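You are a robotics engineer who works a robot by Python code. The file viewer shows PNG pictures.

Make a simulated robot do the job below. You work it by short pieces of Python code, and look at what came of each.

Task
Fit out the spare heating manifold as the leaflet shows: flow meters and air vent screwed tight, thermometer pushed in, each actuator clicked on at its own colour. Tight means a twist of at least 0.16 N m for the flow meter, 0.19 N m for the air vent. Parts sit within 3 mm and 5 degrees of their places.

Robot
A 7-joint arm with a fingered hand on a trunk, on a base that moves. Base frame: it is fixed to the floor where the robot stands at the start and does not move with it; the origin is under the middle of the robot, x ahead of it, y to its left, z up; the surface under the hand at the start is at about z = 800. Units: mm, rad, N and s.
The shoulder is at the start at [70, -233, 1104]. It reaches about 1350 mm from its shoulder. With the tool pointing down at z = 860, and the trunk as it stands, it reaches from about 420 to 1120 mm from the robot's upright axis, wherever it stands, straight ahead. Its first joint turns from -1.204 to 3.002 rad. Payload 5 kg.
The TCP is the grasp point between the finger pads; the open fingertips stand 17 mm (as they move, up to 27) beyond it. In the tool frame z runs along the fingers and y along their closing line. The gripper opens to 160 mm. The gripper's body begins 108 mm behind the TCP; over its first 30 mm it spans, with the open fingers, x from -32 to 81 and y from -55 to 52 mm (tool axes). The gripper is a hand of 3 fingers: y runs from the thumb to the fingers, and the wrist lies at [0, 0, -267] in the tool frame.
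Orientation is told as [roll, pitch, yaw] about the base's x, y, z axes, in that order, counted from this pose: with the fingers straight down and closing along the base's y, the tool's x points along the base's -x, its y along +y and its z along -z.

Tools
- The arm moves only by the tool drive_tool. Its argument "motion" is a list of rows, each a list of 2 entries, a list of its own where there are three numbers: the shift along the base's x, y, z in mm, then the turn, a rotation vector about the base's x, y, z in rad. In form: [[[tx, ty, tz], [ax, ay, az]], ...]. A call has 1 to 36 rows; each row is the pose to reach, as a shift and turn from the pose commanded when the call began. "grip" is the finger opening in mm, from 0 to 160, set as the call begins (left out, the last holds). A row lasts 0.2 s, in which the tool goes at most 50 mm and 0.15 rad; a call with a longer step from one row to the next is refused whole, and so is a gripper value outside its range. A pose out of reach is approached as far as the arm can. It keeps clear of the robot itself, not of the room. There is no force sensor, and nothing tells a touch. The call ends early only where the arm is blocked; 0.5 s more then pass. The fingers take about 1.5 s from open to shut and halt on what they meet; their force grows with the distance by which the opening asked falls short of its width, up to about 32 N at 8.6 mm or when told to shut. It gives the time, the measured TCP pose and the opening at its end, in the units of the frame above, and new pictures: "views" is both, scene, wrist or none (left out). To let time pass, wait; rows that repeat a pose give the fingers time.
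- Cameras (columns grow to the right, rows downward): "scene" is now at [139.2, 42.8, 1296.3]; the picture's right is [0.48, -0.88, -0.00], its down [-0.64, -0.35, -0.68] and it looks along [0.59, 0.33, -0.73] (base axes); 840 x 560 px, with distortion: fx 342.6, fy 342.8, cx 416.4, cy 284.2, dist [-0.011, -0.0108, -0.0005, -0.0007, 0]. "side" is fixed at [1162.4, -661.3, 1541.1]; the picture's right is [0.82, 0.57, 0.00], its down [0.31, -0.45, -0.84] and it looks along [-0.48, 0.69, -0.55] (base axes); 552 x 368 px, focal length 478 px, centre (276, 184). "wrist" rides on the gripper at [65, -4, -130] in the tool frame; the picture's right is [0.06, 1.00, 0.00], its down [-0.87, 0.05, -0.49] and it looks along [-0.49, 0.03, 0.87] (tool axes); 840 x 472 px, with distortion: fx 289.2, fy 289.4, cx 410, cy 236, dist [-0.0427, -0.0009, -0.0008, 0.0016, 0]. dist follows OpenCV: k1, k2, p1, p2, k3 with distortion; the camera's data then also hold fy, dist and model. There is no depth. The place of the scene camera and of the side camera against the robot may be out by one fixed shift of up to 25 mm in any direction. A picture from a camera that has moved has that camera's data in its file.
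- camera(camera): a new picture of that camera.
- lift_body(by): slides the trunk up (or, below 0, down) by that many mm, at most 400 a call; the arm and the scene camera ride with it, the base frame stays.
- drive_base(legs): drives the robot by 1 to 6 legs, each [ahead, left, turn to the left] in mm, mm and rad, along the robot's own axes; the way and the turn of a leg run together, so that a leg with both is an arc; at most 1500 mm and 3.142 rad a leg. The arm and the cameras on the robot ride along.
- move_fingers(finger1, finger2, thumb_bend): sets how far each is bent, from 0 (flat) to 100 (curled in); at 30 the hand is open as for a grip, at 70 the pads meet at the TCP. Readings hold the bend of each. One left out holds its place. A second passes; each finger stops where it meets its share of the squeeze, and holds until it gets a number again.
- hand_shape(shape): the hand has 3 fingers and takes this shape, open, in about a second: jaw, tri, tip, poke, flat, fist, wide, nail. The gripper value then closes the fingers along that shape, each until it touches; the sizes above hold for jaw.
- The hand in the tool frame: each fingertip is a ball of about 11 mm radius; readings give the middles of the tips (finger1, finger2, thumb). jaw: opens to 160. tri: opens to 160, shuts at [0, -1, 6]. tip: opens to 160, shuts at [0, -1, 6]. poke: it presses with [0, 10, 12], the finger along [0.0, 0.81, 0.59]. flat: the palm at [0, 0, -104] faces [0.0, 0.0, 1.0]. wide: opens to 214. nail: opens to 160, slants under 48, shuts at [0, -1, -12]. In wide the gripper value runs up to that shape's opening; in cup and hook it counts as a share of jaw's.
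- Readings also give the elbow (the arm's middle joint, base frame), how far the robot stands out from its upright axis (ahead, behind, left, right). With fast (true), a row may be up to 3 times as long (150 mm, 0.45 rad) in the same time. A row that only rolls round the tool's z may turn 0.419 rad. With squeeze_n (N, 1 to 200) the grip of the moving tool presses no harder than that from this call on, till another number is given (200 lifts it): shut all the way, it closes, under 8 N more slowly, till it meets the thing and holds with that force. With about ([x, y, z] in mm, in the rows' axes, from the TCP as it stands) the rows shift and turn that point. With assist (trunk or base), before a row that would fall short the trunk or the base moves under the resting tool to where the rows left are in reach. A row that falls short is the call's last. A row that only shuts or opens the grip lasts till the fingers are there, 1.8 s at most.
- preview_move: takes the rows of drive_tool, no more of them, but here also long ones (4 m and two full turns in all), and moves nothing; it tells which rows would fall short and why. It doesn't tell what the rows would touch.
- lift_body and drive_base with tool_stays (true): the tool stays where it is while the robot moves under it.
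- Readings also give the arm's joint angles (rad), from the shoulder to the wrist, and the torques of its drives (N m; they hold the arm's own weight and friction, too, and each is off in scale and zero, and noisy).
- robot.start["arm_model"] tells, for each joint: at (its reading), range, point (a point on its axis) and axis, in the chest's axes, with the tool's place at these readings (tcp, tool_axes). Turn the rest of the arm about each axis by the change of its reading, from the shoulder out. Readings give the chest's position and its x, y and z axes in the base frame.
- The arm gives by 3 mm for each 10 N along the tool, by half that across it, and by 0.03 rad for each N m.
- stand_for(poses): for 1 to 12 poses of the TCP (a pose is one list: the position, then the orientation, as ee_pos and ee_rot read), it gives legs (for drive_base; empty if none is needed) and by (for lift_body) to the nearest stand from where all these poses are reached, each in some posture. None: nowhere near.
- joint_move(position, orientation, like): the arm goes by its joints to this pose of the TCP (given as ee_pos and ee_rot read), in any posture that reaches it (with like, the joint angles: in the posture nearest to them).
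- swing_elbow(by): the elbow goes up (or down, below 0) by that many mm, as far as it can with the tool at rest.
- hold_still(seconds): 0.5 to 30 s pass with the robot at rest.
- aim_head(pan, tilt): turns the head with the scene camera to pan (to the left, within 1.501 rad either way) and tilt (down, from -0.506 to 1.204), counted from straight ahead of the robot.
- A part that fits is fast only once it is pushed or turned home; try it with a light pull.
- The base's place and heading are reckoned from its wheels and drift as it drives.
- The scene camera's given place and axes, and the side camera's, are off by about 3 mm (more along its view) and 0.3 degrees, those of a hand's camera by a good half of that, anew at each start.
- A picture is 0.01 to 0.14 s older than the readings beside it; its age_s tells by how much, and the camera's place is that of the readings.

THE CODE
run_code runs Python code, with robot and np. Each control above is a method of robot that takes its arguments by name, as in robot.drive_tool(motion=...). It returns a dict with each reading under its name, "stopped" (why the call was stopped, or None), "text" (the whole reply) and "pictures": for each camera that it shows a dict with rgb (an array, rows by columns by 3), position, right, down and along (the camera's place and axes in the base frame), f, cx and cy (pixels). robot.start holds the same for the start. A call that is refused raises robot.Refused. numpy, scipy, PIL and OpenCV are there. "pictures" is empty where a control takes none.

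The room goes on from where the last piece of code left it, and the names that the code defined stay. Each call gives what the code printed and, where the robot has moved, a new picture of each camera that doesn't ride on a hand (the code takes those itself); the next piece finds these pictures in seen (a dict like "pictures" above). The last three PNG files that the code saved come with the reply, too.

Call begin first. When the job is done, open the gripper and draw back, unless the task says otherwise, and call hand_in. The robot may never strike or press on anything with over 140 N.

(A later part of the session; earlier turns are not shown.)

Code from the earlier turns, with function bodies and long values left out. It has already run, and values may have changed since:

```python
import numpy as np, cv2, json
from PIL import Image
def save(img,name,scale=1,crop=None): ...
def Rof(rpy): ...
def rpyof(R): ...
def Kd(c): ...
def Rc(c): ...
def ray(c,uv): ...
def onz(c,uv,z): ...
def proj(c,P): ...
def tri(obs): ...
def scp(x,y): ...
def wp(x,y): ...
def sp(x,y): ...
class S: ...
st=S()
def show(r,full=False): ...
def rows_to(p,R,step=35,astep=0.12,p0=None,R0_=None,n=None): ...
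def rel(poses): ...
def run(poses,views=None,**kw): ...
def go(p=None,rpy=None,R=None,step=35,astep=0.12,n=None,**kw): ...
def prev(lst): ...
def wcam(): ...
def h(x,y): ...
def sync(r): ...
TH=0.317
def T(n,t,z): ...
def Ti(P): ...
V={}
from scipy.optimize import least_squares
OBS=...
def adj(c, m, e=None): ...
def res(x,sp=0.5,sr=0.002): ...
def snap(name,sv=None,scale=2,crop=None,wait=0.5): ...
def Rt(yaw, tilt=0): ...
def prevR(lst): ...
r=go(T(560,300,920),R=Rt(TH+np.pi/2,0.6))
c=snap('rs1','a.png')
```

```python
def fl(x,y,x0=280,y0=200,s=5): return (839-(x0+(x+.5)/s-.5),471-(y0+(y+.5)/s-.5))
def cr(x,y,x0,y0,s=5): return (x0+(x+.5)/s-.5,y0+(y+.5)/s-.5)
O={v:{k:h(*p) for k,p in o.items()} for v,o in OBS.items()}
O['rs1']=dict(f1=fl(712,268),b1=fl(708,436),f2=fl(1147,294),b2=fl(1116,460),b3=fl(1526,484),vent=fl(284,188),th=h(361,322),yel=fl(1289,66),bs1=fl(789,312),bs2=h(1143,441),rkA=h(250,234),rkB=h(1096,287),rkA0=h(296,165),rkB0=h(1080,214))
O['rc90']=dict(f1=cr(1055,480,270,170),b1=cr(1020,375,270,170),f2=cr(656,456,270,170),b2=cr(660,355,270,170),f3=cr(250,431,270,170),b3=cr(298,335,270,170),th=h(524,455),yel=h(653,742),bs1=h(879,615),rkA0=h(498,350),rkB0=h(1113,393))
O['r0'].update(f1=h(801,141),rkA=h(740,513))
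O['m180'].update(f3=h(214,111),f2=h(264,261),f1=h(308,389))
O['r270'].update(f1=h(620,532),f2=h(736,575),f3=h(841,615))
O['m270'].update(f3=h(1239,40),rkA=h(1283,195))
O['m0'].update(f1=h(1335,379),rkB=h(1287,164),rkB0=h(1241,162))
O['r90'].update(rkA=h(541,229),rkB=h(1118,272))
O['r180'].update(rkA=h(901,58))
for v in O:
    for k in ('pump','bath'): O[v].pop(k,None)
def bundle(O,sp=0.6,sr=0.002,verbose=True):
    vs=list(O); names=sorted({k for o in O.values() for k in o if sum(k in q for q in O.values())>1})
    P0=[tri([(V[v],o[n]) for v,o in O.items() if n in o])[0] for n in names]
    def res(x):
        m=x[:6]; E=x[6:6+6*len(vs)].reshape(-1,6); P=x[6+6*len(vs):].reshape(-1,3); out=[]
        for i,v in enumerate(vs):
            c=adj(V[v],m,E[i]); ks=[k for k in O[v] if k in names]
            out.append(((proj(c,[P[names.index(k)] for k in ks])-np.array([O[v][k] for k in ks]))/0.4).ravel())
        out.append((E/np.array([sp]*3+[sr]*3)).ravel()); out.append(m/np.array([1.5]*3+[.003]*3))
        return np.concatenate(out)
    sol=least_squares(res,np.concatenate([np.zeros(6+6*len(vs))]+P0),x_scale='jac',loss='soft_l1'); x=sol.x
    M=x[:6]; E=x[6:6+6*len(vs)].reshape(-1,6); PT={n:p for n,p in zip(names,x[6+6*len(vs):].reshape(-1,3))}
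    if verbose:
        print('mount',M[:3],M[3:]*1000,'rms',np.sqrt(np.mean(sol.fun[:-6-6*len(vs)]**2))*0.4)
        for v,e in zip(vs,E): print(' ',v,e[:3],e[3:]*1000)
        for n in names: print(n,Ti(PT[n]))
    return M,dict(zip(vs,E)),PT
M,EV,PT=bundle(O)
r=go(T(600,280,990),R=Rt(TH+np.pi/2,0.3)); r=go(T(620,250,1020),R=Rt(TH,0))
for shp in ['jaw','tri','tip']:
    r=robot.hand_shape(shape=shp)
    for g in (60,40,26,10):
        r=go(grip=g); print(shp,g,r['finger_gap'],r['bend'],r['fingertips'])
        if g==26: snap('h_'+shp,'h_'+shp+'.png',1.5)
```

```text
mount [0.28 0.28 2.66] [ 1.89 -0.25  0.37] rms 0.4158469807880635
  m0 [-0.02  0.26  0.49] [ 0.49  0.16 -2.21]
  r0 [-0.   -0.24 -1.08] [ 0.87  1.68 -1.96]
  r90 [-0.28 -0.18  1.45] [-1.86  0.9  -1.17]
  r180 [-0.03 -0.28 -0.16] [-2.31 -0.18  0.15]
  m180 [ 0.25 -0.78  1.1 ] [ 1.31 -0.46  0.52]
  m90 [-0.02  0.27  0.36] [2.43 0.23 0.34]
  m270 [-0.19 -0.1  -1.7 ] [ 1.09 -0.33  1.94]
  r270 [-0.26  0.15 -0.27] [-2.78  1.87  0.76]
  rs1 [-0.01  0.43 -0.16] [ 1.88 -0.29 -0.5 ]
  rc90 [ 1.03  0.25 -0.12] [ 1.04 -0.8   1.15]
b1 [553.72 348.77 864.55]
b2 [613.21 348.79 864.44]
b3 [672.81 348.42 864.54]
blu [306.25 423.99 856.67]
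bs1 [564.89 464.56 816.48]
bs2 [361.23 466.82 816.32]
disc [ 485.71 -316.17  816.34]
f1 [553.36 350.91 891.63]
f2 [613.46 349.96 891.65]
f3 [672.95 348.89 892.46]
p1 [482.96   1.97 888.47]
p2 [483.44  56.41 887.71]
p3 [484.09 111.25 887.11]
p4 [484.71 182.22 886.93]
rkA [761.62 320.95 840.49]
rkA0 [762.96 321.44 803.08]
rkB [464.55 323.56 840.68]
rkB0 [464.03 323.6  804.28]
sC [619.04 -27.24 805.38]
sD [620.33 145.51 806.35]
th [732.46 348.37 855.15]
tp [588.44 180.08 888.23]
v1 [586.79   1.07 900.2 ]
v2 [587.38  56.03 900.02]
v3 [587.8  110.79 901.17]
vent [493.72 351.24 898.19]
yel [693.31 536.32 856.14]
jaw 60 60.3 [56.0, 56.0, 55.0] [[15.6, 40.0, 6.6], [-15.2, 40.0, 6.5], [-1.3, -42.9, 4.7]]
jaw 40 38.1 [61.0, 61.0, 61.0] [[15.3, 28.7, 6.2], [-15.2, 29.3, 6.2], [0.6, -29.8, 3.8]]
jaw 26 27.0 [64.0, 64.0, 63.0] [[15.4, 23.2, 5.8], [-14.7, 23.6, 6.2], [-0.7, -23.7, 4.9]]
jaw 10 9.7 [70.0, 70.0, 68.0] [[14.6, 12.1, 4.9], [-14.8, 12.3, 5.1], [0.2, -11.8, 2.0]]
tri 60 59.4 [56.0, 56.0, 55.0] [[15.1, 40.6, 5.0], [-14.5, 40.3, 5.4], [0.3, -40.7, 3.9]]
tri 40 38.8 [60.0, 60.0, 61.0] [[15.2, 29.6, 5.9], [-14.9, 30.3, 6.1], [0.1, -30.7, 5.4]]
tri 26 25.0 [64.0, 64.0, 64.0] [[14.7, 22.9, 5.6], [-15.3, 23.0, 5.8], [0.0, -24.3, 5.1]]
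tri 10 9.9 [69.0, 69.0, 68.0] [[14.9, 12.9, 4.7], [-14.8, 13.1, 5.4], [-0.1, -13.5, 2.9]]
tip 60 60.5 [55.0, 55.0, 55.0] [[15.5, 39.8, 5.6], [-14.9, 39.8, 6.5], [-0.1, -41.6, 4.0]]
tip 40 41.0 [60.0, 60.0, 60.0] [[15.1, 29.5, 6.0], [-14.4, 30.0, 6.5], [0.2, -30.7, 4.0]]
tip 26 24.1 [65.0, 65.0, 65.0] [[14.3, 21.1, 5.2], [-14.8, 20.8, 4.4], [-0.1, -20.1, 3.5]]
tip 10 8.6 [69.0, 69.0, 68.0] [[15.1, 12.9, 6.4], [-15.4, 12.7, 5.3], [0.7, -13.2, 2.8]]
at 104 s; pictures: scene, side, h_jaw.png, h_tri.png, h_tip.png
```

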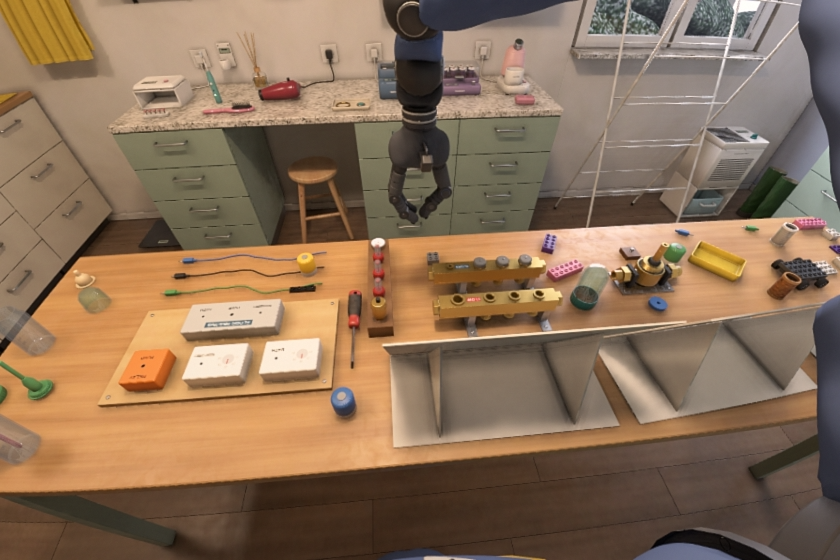

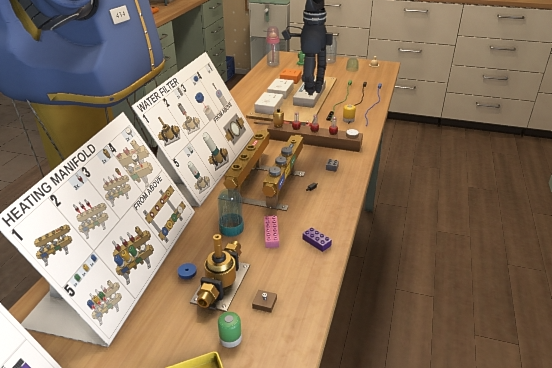

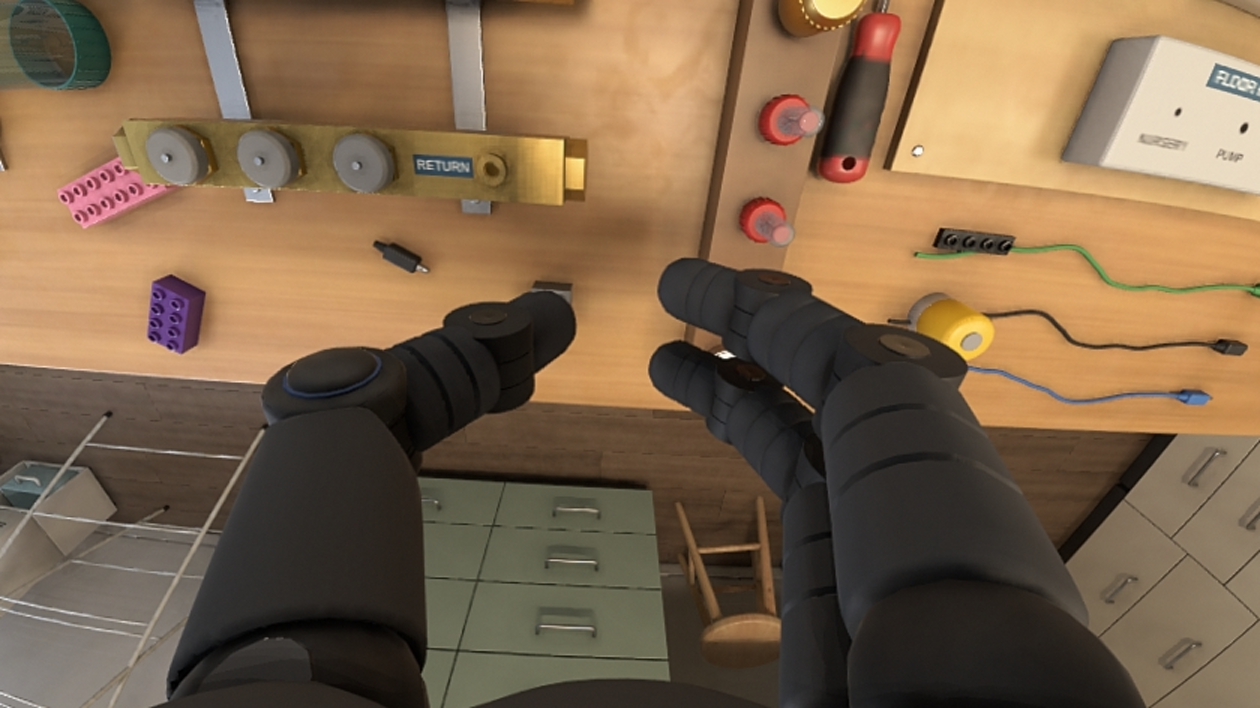

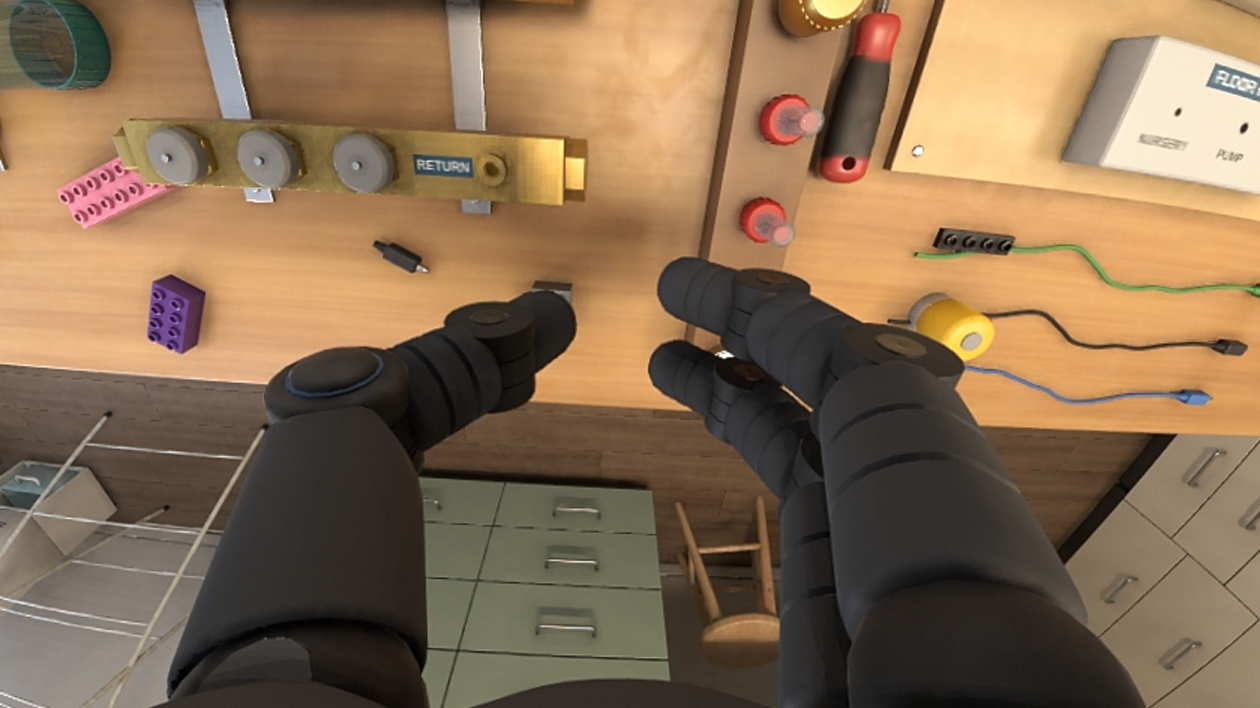

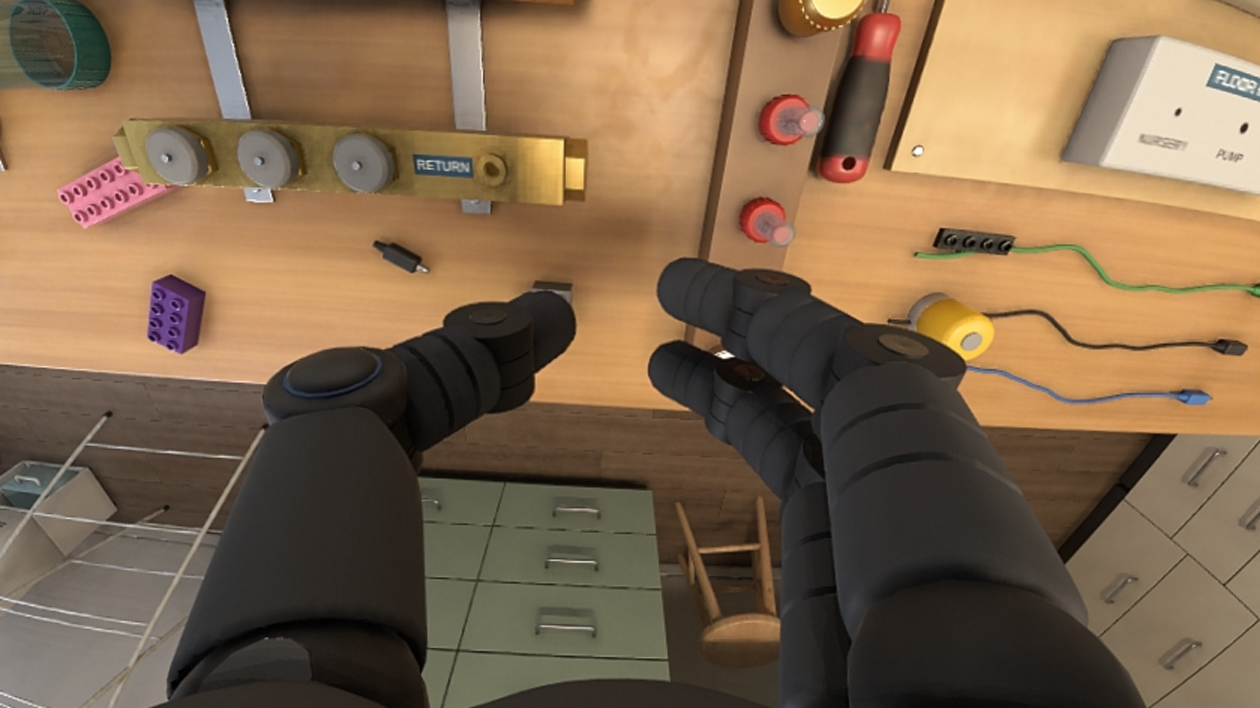

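```python
robot.hand_shape(shape='jaw')
def cam(name): return adj(V[name],M)
def circ(C,r,n=48,R=np.eye(3)):
    a=np.linspace(0,2*np.pi,n,endpoint=False); return np.array(C)+(R@np.stack([r*np.cos(a),r*np.sin(a),0*a])).T
def overlay(c,name,curves,center=None,half=(90,70),s=8,cols=None,pts=()):
    if center is None: center=proj(c,curves[0]).mean(0)
    x0=int(max(0,center[0]-half[0]));y0=int(max(0,center[1]-half[1]))
    im=cv2.resize(c['rgb'][y0:y0+2*half[1],x0:x0+2*half[0]],None,fx=s,fy=s,interpolation=cv2.INTER_CUBIC).copy()
    for i,cv in enumerate(curves):
        col=(cols[i] if cols else [(0,255,0),(0,255,255),(255,0,255),(255,255,0)][i%4])
        for u in proj(c,cv): cv2.circle(im,(int(round((u[0]-x0+.5)*s-.5)),int(round((u[1]-y0+.5)*s-.5))),2,col,-1)
    if name: Image.fromarray(im).save(name); print(name,'origin',x0,y0,'scale',s)
    return im
def tcp_for(axisP,yaw,off=(0,2.0),tipz=5.5):
    R=Rof([0,0,yaw]); return np.array(axisP,float)-R@np.array([off[0],off[1],tipz]),R
F1=T(553.7,348.9,855.5)
p,R=tcp_for(F1,TH)
r=go(p+[0,0,70],R=R,grip=55); show(r)
c=snap('g1'); c=cam('g1')
overlay(c,'a.png',[circ(F1+[0,0,9],11.5),circ(F1+[0,0,7],13.8),circ(F1+[0,0,-7],13.8),circ(F1+[0,0,36.5],5)])
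r=go(p+[0,0,25],R=R,step=15); show(r)
c=snap('g2'); c=cam('g2')
overlay(c,'b.png',[circ(F1+[0,0,9],11.5),circ(F1+[0,0,7],13.8),circ(F1+[0,0,-7],13.8),circ(F1+[0,0,36.5],5)])
print(Ti(V['g2']['ee_pos']),Ti(st.p))
```

```text
t 107.0 pos [418.5, 501.5, 931.9] rot [0.001, 0.0, 0.316] gap 72.5 stopped None
   q [1.974, 0.305, -2.014, 1.915, -1.152, 0.255, 1.581] tq [43.76, -7.45, 18.49, -7.36, 0.27, -0.17, 0.49]
a.png origin 319 107 scale 8
t 108.6 pos [417.3, 502.4, 886.2] rot [-0.001, 0.002, 0.316] gap 55.7 stopped None
   q [1.913, 0.298, -2.035, 1.902, -1.133, 0.192, 1.576] tq [45.57, -7.64, 18.68, -5.87, 0.33, -0.26, 0.49]
b.png origin 322 135 scale 8
[553.08 347.51 886.7 ] [553.7 346.9 886. ]
at 109 s; pictures: scene, side, a.png, b.png
```

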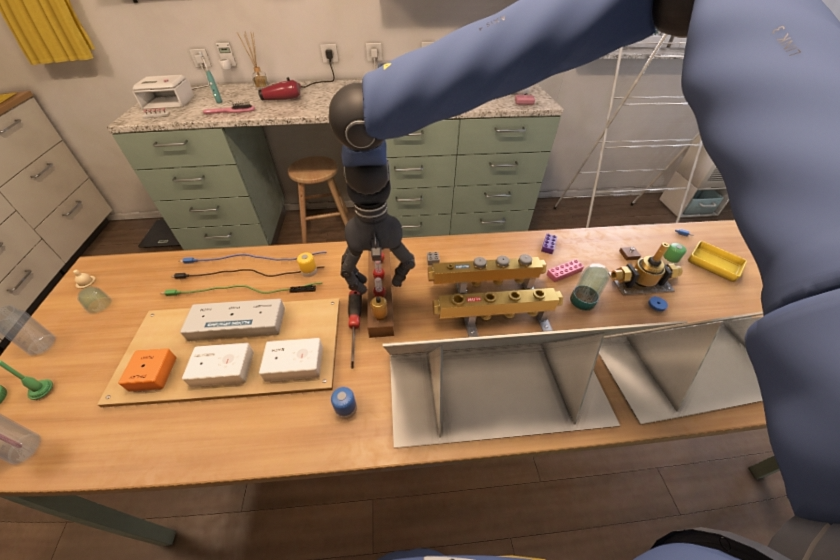

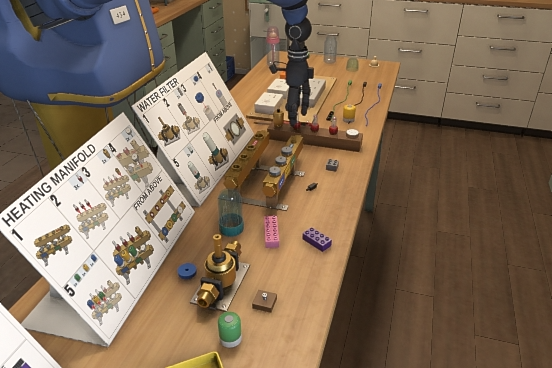

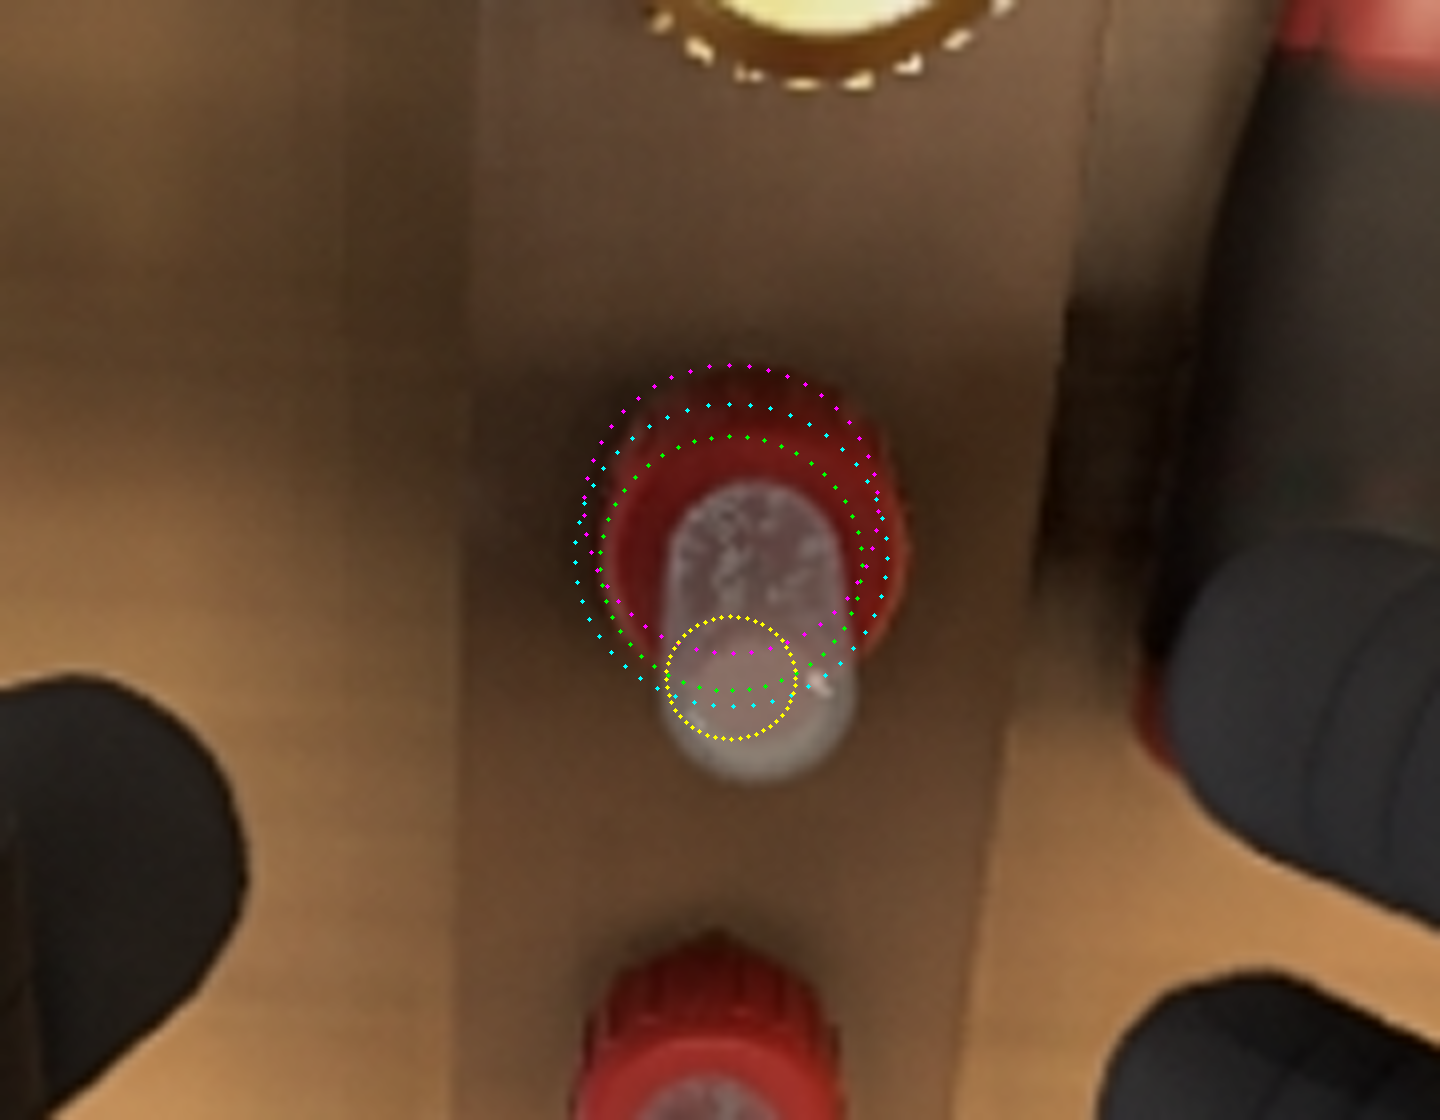

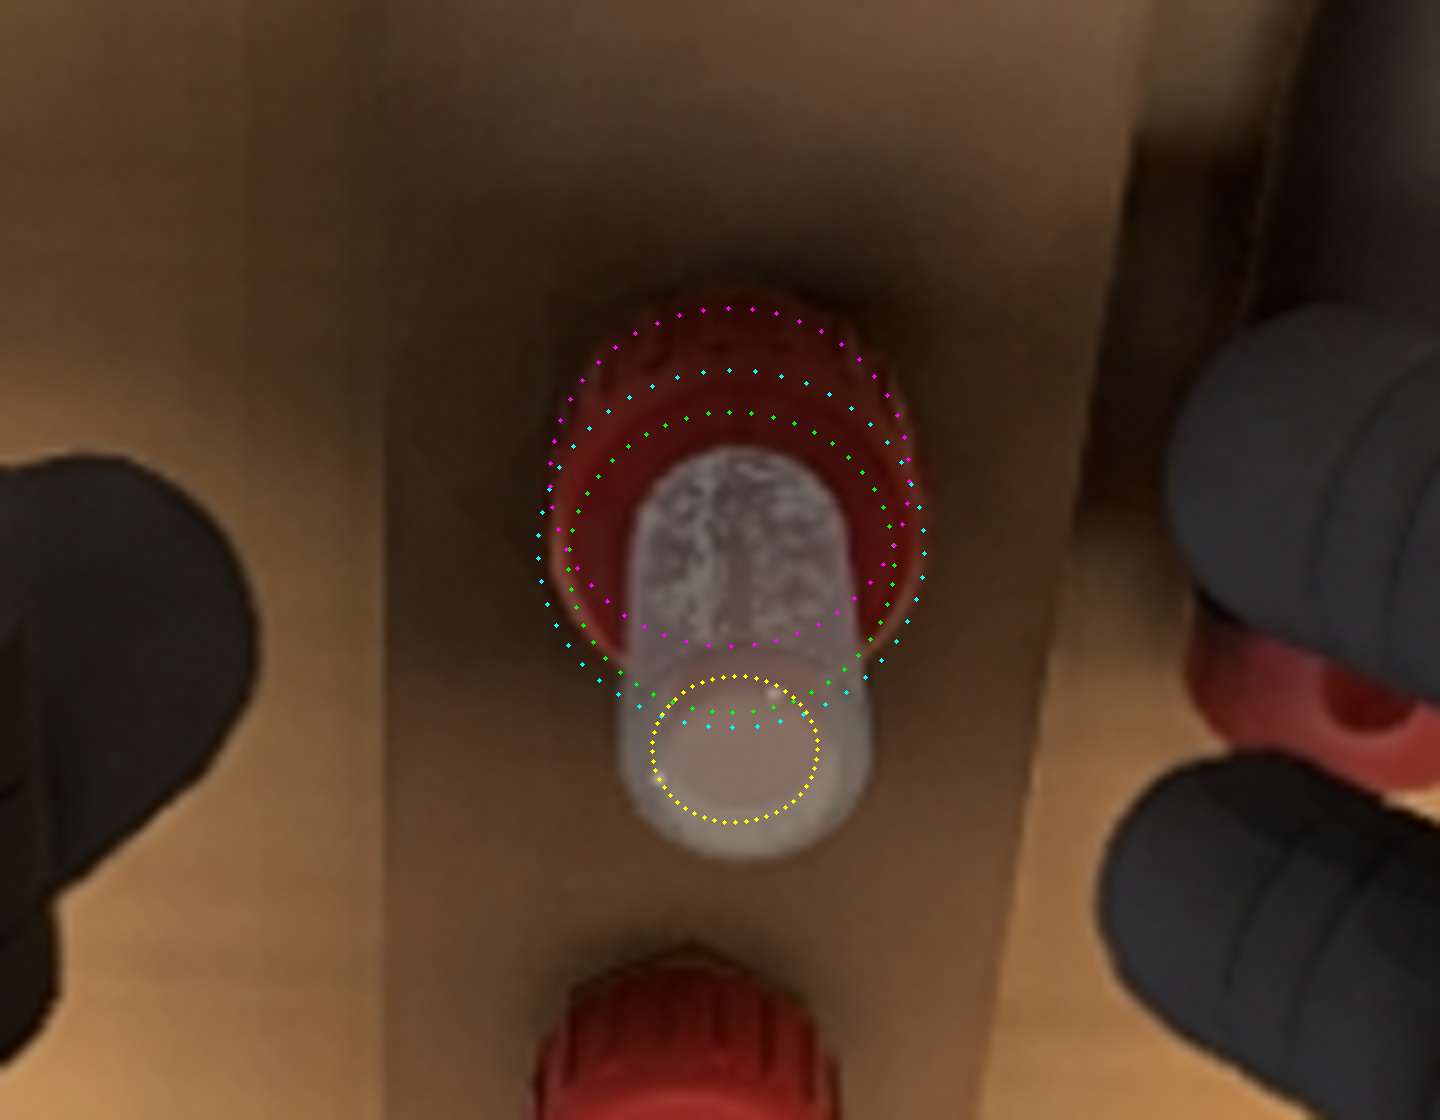

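```python
print(Ti(V['g1']['ee_pos']),V['g1']['ee_rot'],Ti(V['g1']['position']),Ti(V['g2']['position']),V['g2']['ee_rot'])
def shift(a,b,box):
    x0,y0,x1,y1=box
    A=cv2.cvtColor(a,cv2.COLOR_RGB2GRAY).astype(np.float32);B=cv2.cvtColor(b,cv2.COLOR_RGB2GRAY).astype(np.float32)
    m=12; res=cv2.matchTemplate(B[y0-m:y1+m,x0-m:x1+m],A[y0:y1,x0:x1],cv2.TM_CCOEFF_NORMED)
    _,mx,_,(i,j)=cv2.minMaxLoc(res)
    def sub(l,c,r): return 0.5*(l-r)/(l-2*c+r)
    try: return np.array([i-m+sub(res[j,i-1],res[j,i],res[j,i+1]),j-m+sub(res[j-1,i],res[j,i],res[j+1,i])])
    except IndexError: return np.array([np.nan]*2)
p,R=tcp_for(F1,TH); pb=p+[0,0,80]
go(pb,R=R,step=15); c0=snap('t0')
u0=proj(c0,F1+[0,0,9])[0]; box=(int(u0[0]-25),int(u0[1]-25),int(u0[0]+25),int(u0[1]+25))
for d in [(0,0,10),(0,0,-10),(10,0,0),(-10,0,0),(0,10,0),(0,-10,0),(0,0,0),(0,10,0),(0,-10,0)]:
    go(pb+T(*d)); r=go(pb); c=snap('t1')
    print(d,'read',Ti(c['ee_pos']-pb),(c['ee_rot']-[0,0,TH])*1000,'| first read',Ti(np.array(r['ee_pos'])-pb),'| pred px',proj(c,F1+[0,0,9])[0]-u0,'seen px',shift(c0['rgb'],c['rgb'],box))
```

```text
[554.13 346.53 931.8 ] [0.   0.   0.32] [ 488.49  344.7  1063.5 ] [ 486.66  342.99 1017.4 ] [0.   0.   0.32]
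(0, 0, 10) read [0.51 2.77 0.5 ] [ 1.  0. -1.] | first read [0.38 2.7  0.5 ] | pred px [-0.76 -1.01] seen px [-0.64  0.01]
(0, 0, -10) read [ 0.43 -0.05  1.6 ] [ 1.  0. -1.] | first read [ 0.21 -0.08  1.8 ] | pred px [-0.48  0.23] seen px [ 1.04 -0.84]
(10, 0, 0) read [0.36 0.39 1.  ] [ 1. -1. -3.] | first read [0.43 0.58 1.1 ] | pred px [2.29 0.59] seen px [1.6  0.58]
(-10, 0, 0) read [ 0.12 -0.68  0.5 ] [ 0. -1. -3.] | first read [ 0.31 -0.75  0.2 ] | pred px [0.11 0.36] seen px [ 2.17 -0.31]
(0, 10, 0) read [ 0.78 -0.59  1.3 ] [ 1.  1. -3.] | first read [ 0.94 -1.06  1.3 ] | pred px [-0.44  0.13] seen px [ 1.47 -0.69]
(0, -10, 0) read [-0.46 -0.18  0.6 ] [ 0.  2. -3.] | first read [ 0.97 -0.33  0.4 ] | pred px [-0.6   0.85] seen px [1.39 0.15]
(0, 0, 0) read [-0.52 -0.37  0.6 ] [ 0.  2. -3.] | first read [-0.49 -0.28  0.6 ] | pred px [-0.4   0.92] seen px [1.59 0.21]
(0, 10, 0) read [-0.2  -0.69  1.2 ] [ 0.  0. -1.] | first read [-0.17 -0.27  1.2 ] | pred px [-0.01  2.02] seen px [1.36 0.67]
(0, -10, 0) read [0.58 0.74 1.1 ] [ 0.  0. -2.] | first read [0.99 0.71 0.9 ] | pred px [ 1.04 -0.34] seen px [ 0.61 -0.03]
at 127 s; pictures: scene, side
```

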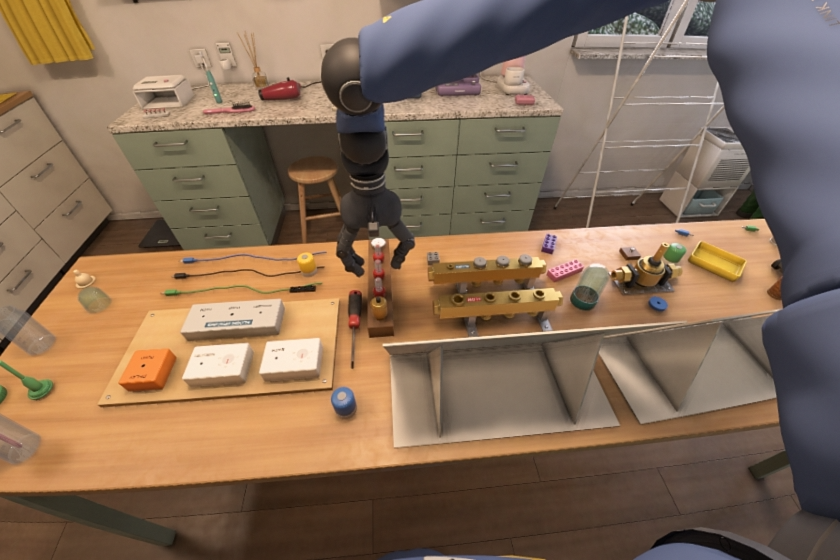

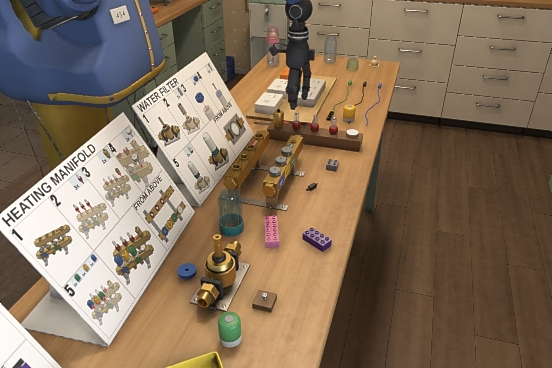

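```python
F1=T(553.5,349.7,855.0)
p,R=tcp_for(F1,TH)
r=go(p+[0,0,15],R=R,step=15,grip=44); r=go(p,step=5); show(r); c=snap('g3')
overlay(cam('g3'),'a.png',[circ(F1+[0,0,9],11.5),circ(F1+[0,0,7],13.5),circ(F1+[0,0,-7],13.5)],half=(110,80),s=6)
r=go(grip=0,squeeze_n=15); show(r); print(r['fingertips'],r['bend']); c=snap('g4'); print(c['tips'],st.last['finger_gap'])
overlay(cam('g4'),'b.png',[circ(F1+[0,0,9],11.5),circ(F1+[0,0,7],13.5),circ(F1+[0,0,-7],13.5)],half=(110,80),s=6)
```

```text
t 128.9 pos [417.3, 504.1, 861.4] rot [0.0, 0.002, 0.315] gap 43.3 stopped None
   q [1.878, 0.29, -2.051, 1.89, -1.115, 0.157, 1.569] tq [45.83, -7.35, 18.31, -5.55, 0.42, -0.28, 0.49]
a.png origin 299 141 scale 6
t 130.9 pos [417.2, 503.9, 861.5] rot [0.0, 0.0, 0.315] gap 17.1 stopped None
   q [1.878, 0.29, -2.051, 1.89, -1.115, 0.157, 1.569] tq [45.41, -7.58, 17.86, -5.83, 0.22, -0.33, 0.42]
[[14.6, 19.5, 5.7], [-15.5, 18.2, 5.8], [-0.6, -20.6, 5.0]] [66.0, 67.0, 65.0]
[[14.6, 19.5, 5.7], [-15.5, 18.2, 5.8], [0.7, -20.0, 3.7]] 17.8
b.png origin 299 141 scale 6
at 131 s; pictures: scene, side, a.png, b.png
```

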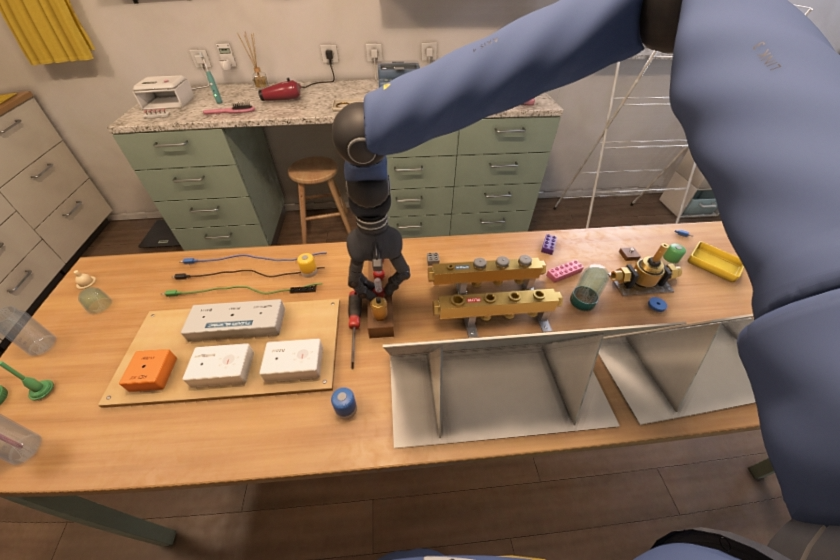

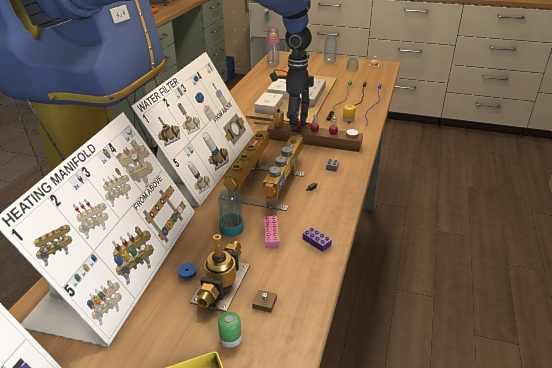

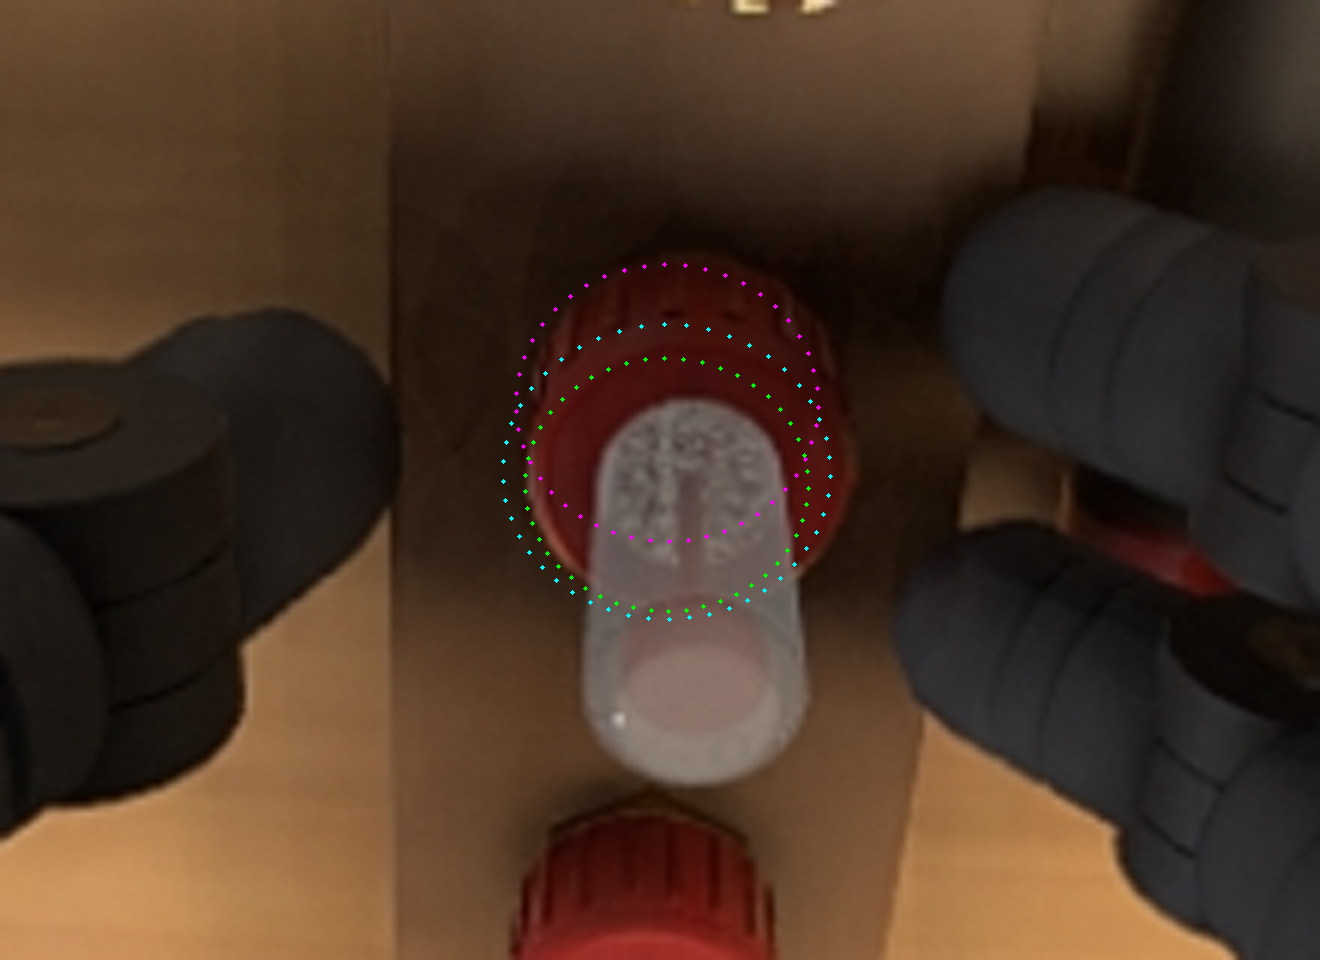

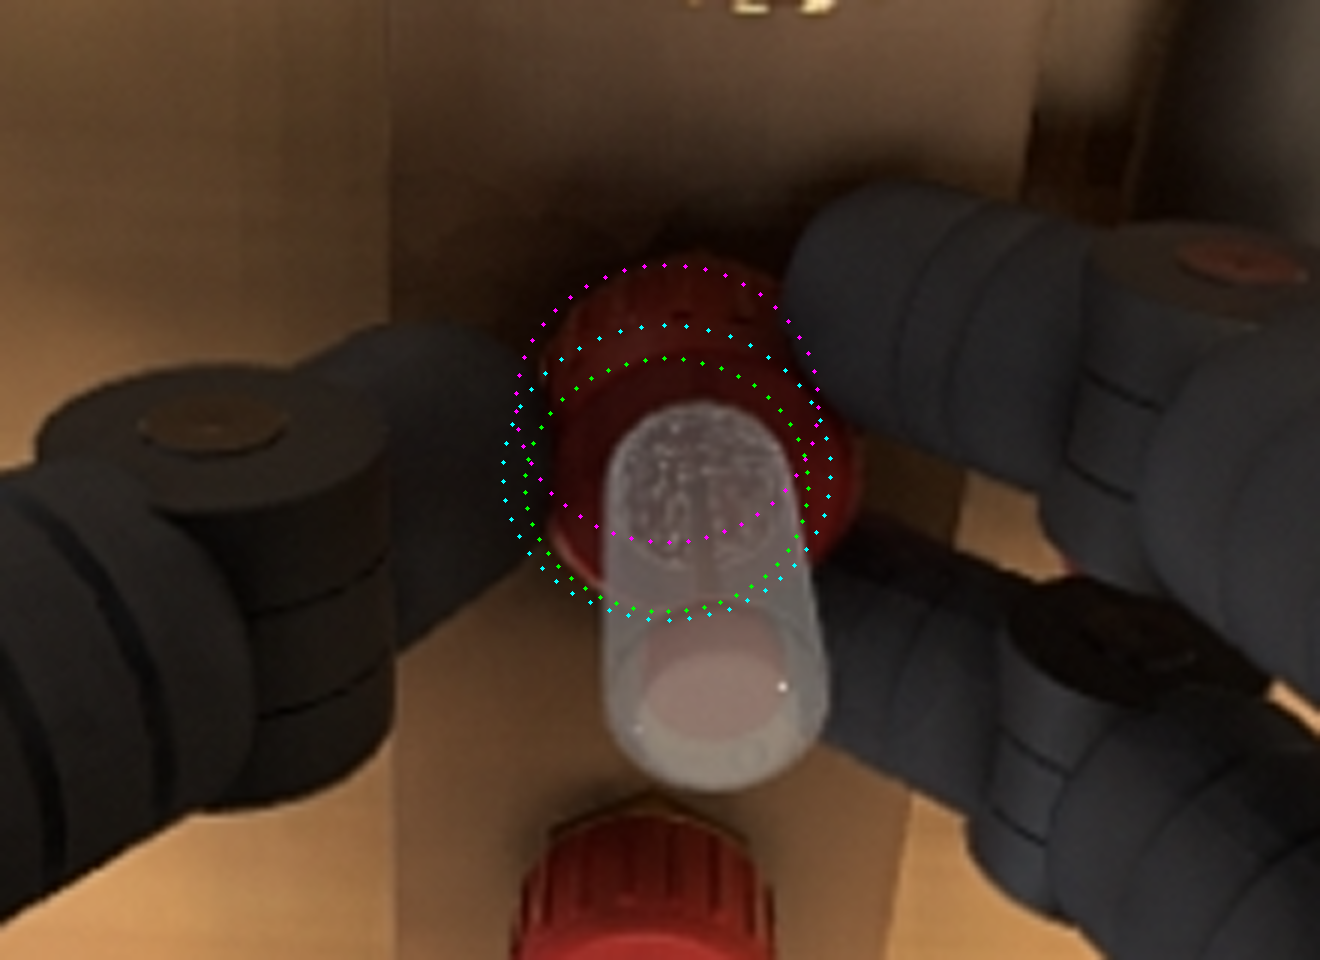

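```python
r=go(st.p+[0,0,12],step=3); show(r); c=snap('g5')
r=go(st.p+[0,0,50],step=8); show(r); c=snap('g6','a.png',6,(300,140,520,300))
r=go(st.p+[0,0,40],step=15); show(r); c=snap('g7')
s=robot.camera(camera='side')['pictures']['side']; save(s['rgb'],'b.png',8,(240,50,380,160))
s=robot.camera(camera='scene')['pictures']['scene']; save(s['rgb'],'c.png',8,(310,200,450,340))
```

```text
t 132.6 pos [418.2, 502.6, 873.5] rot [0.0, 0.0, 0.315] gap 17.4 stopped None
   q [1.892, 0.295, -2.04, 1.897, -1.126, 0.169, 1.573] tq [44.8, -8.37, 17.81, -6.4, 0.23, -0.2, 0.5]
t 134.8 pos [418.4, 503.8, 925.1] rot [0.0, 0.0, 0.315] gap 16.9 stopped None
   q [1.957, 0.307, -2.009, 1.911, -1.155, 0.239, 1.578] tq [43.91, -7.9, 18.34, -7.56, 0.15, -0.2, 0.53]
t 136.3 pos [417.0, 502.1, 964.0] rot [0.001, -0.001, 0.316] gap 16.9 stopped None
   q [2.004, 0.316, -1.984, 1.916, -1.18, 0.291, 1.576] tq [43.08, -8.01, 18.87, -8.74, 0.15, -0.18, 0.55]
at 137 s; pictures: scene, side, a.png, b.png, c.png
```

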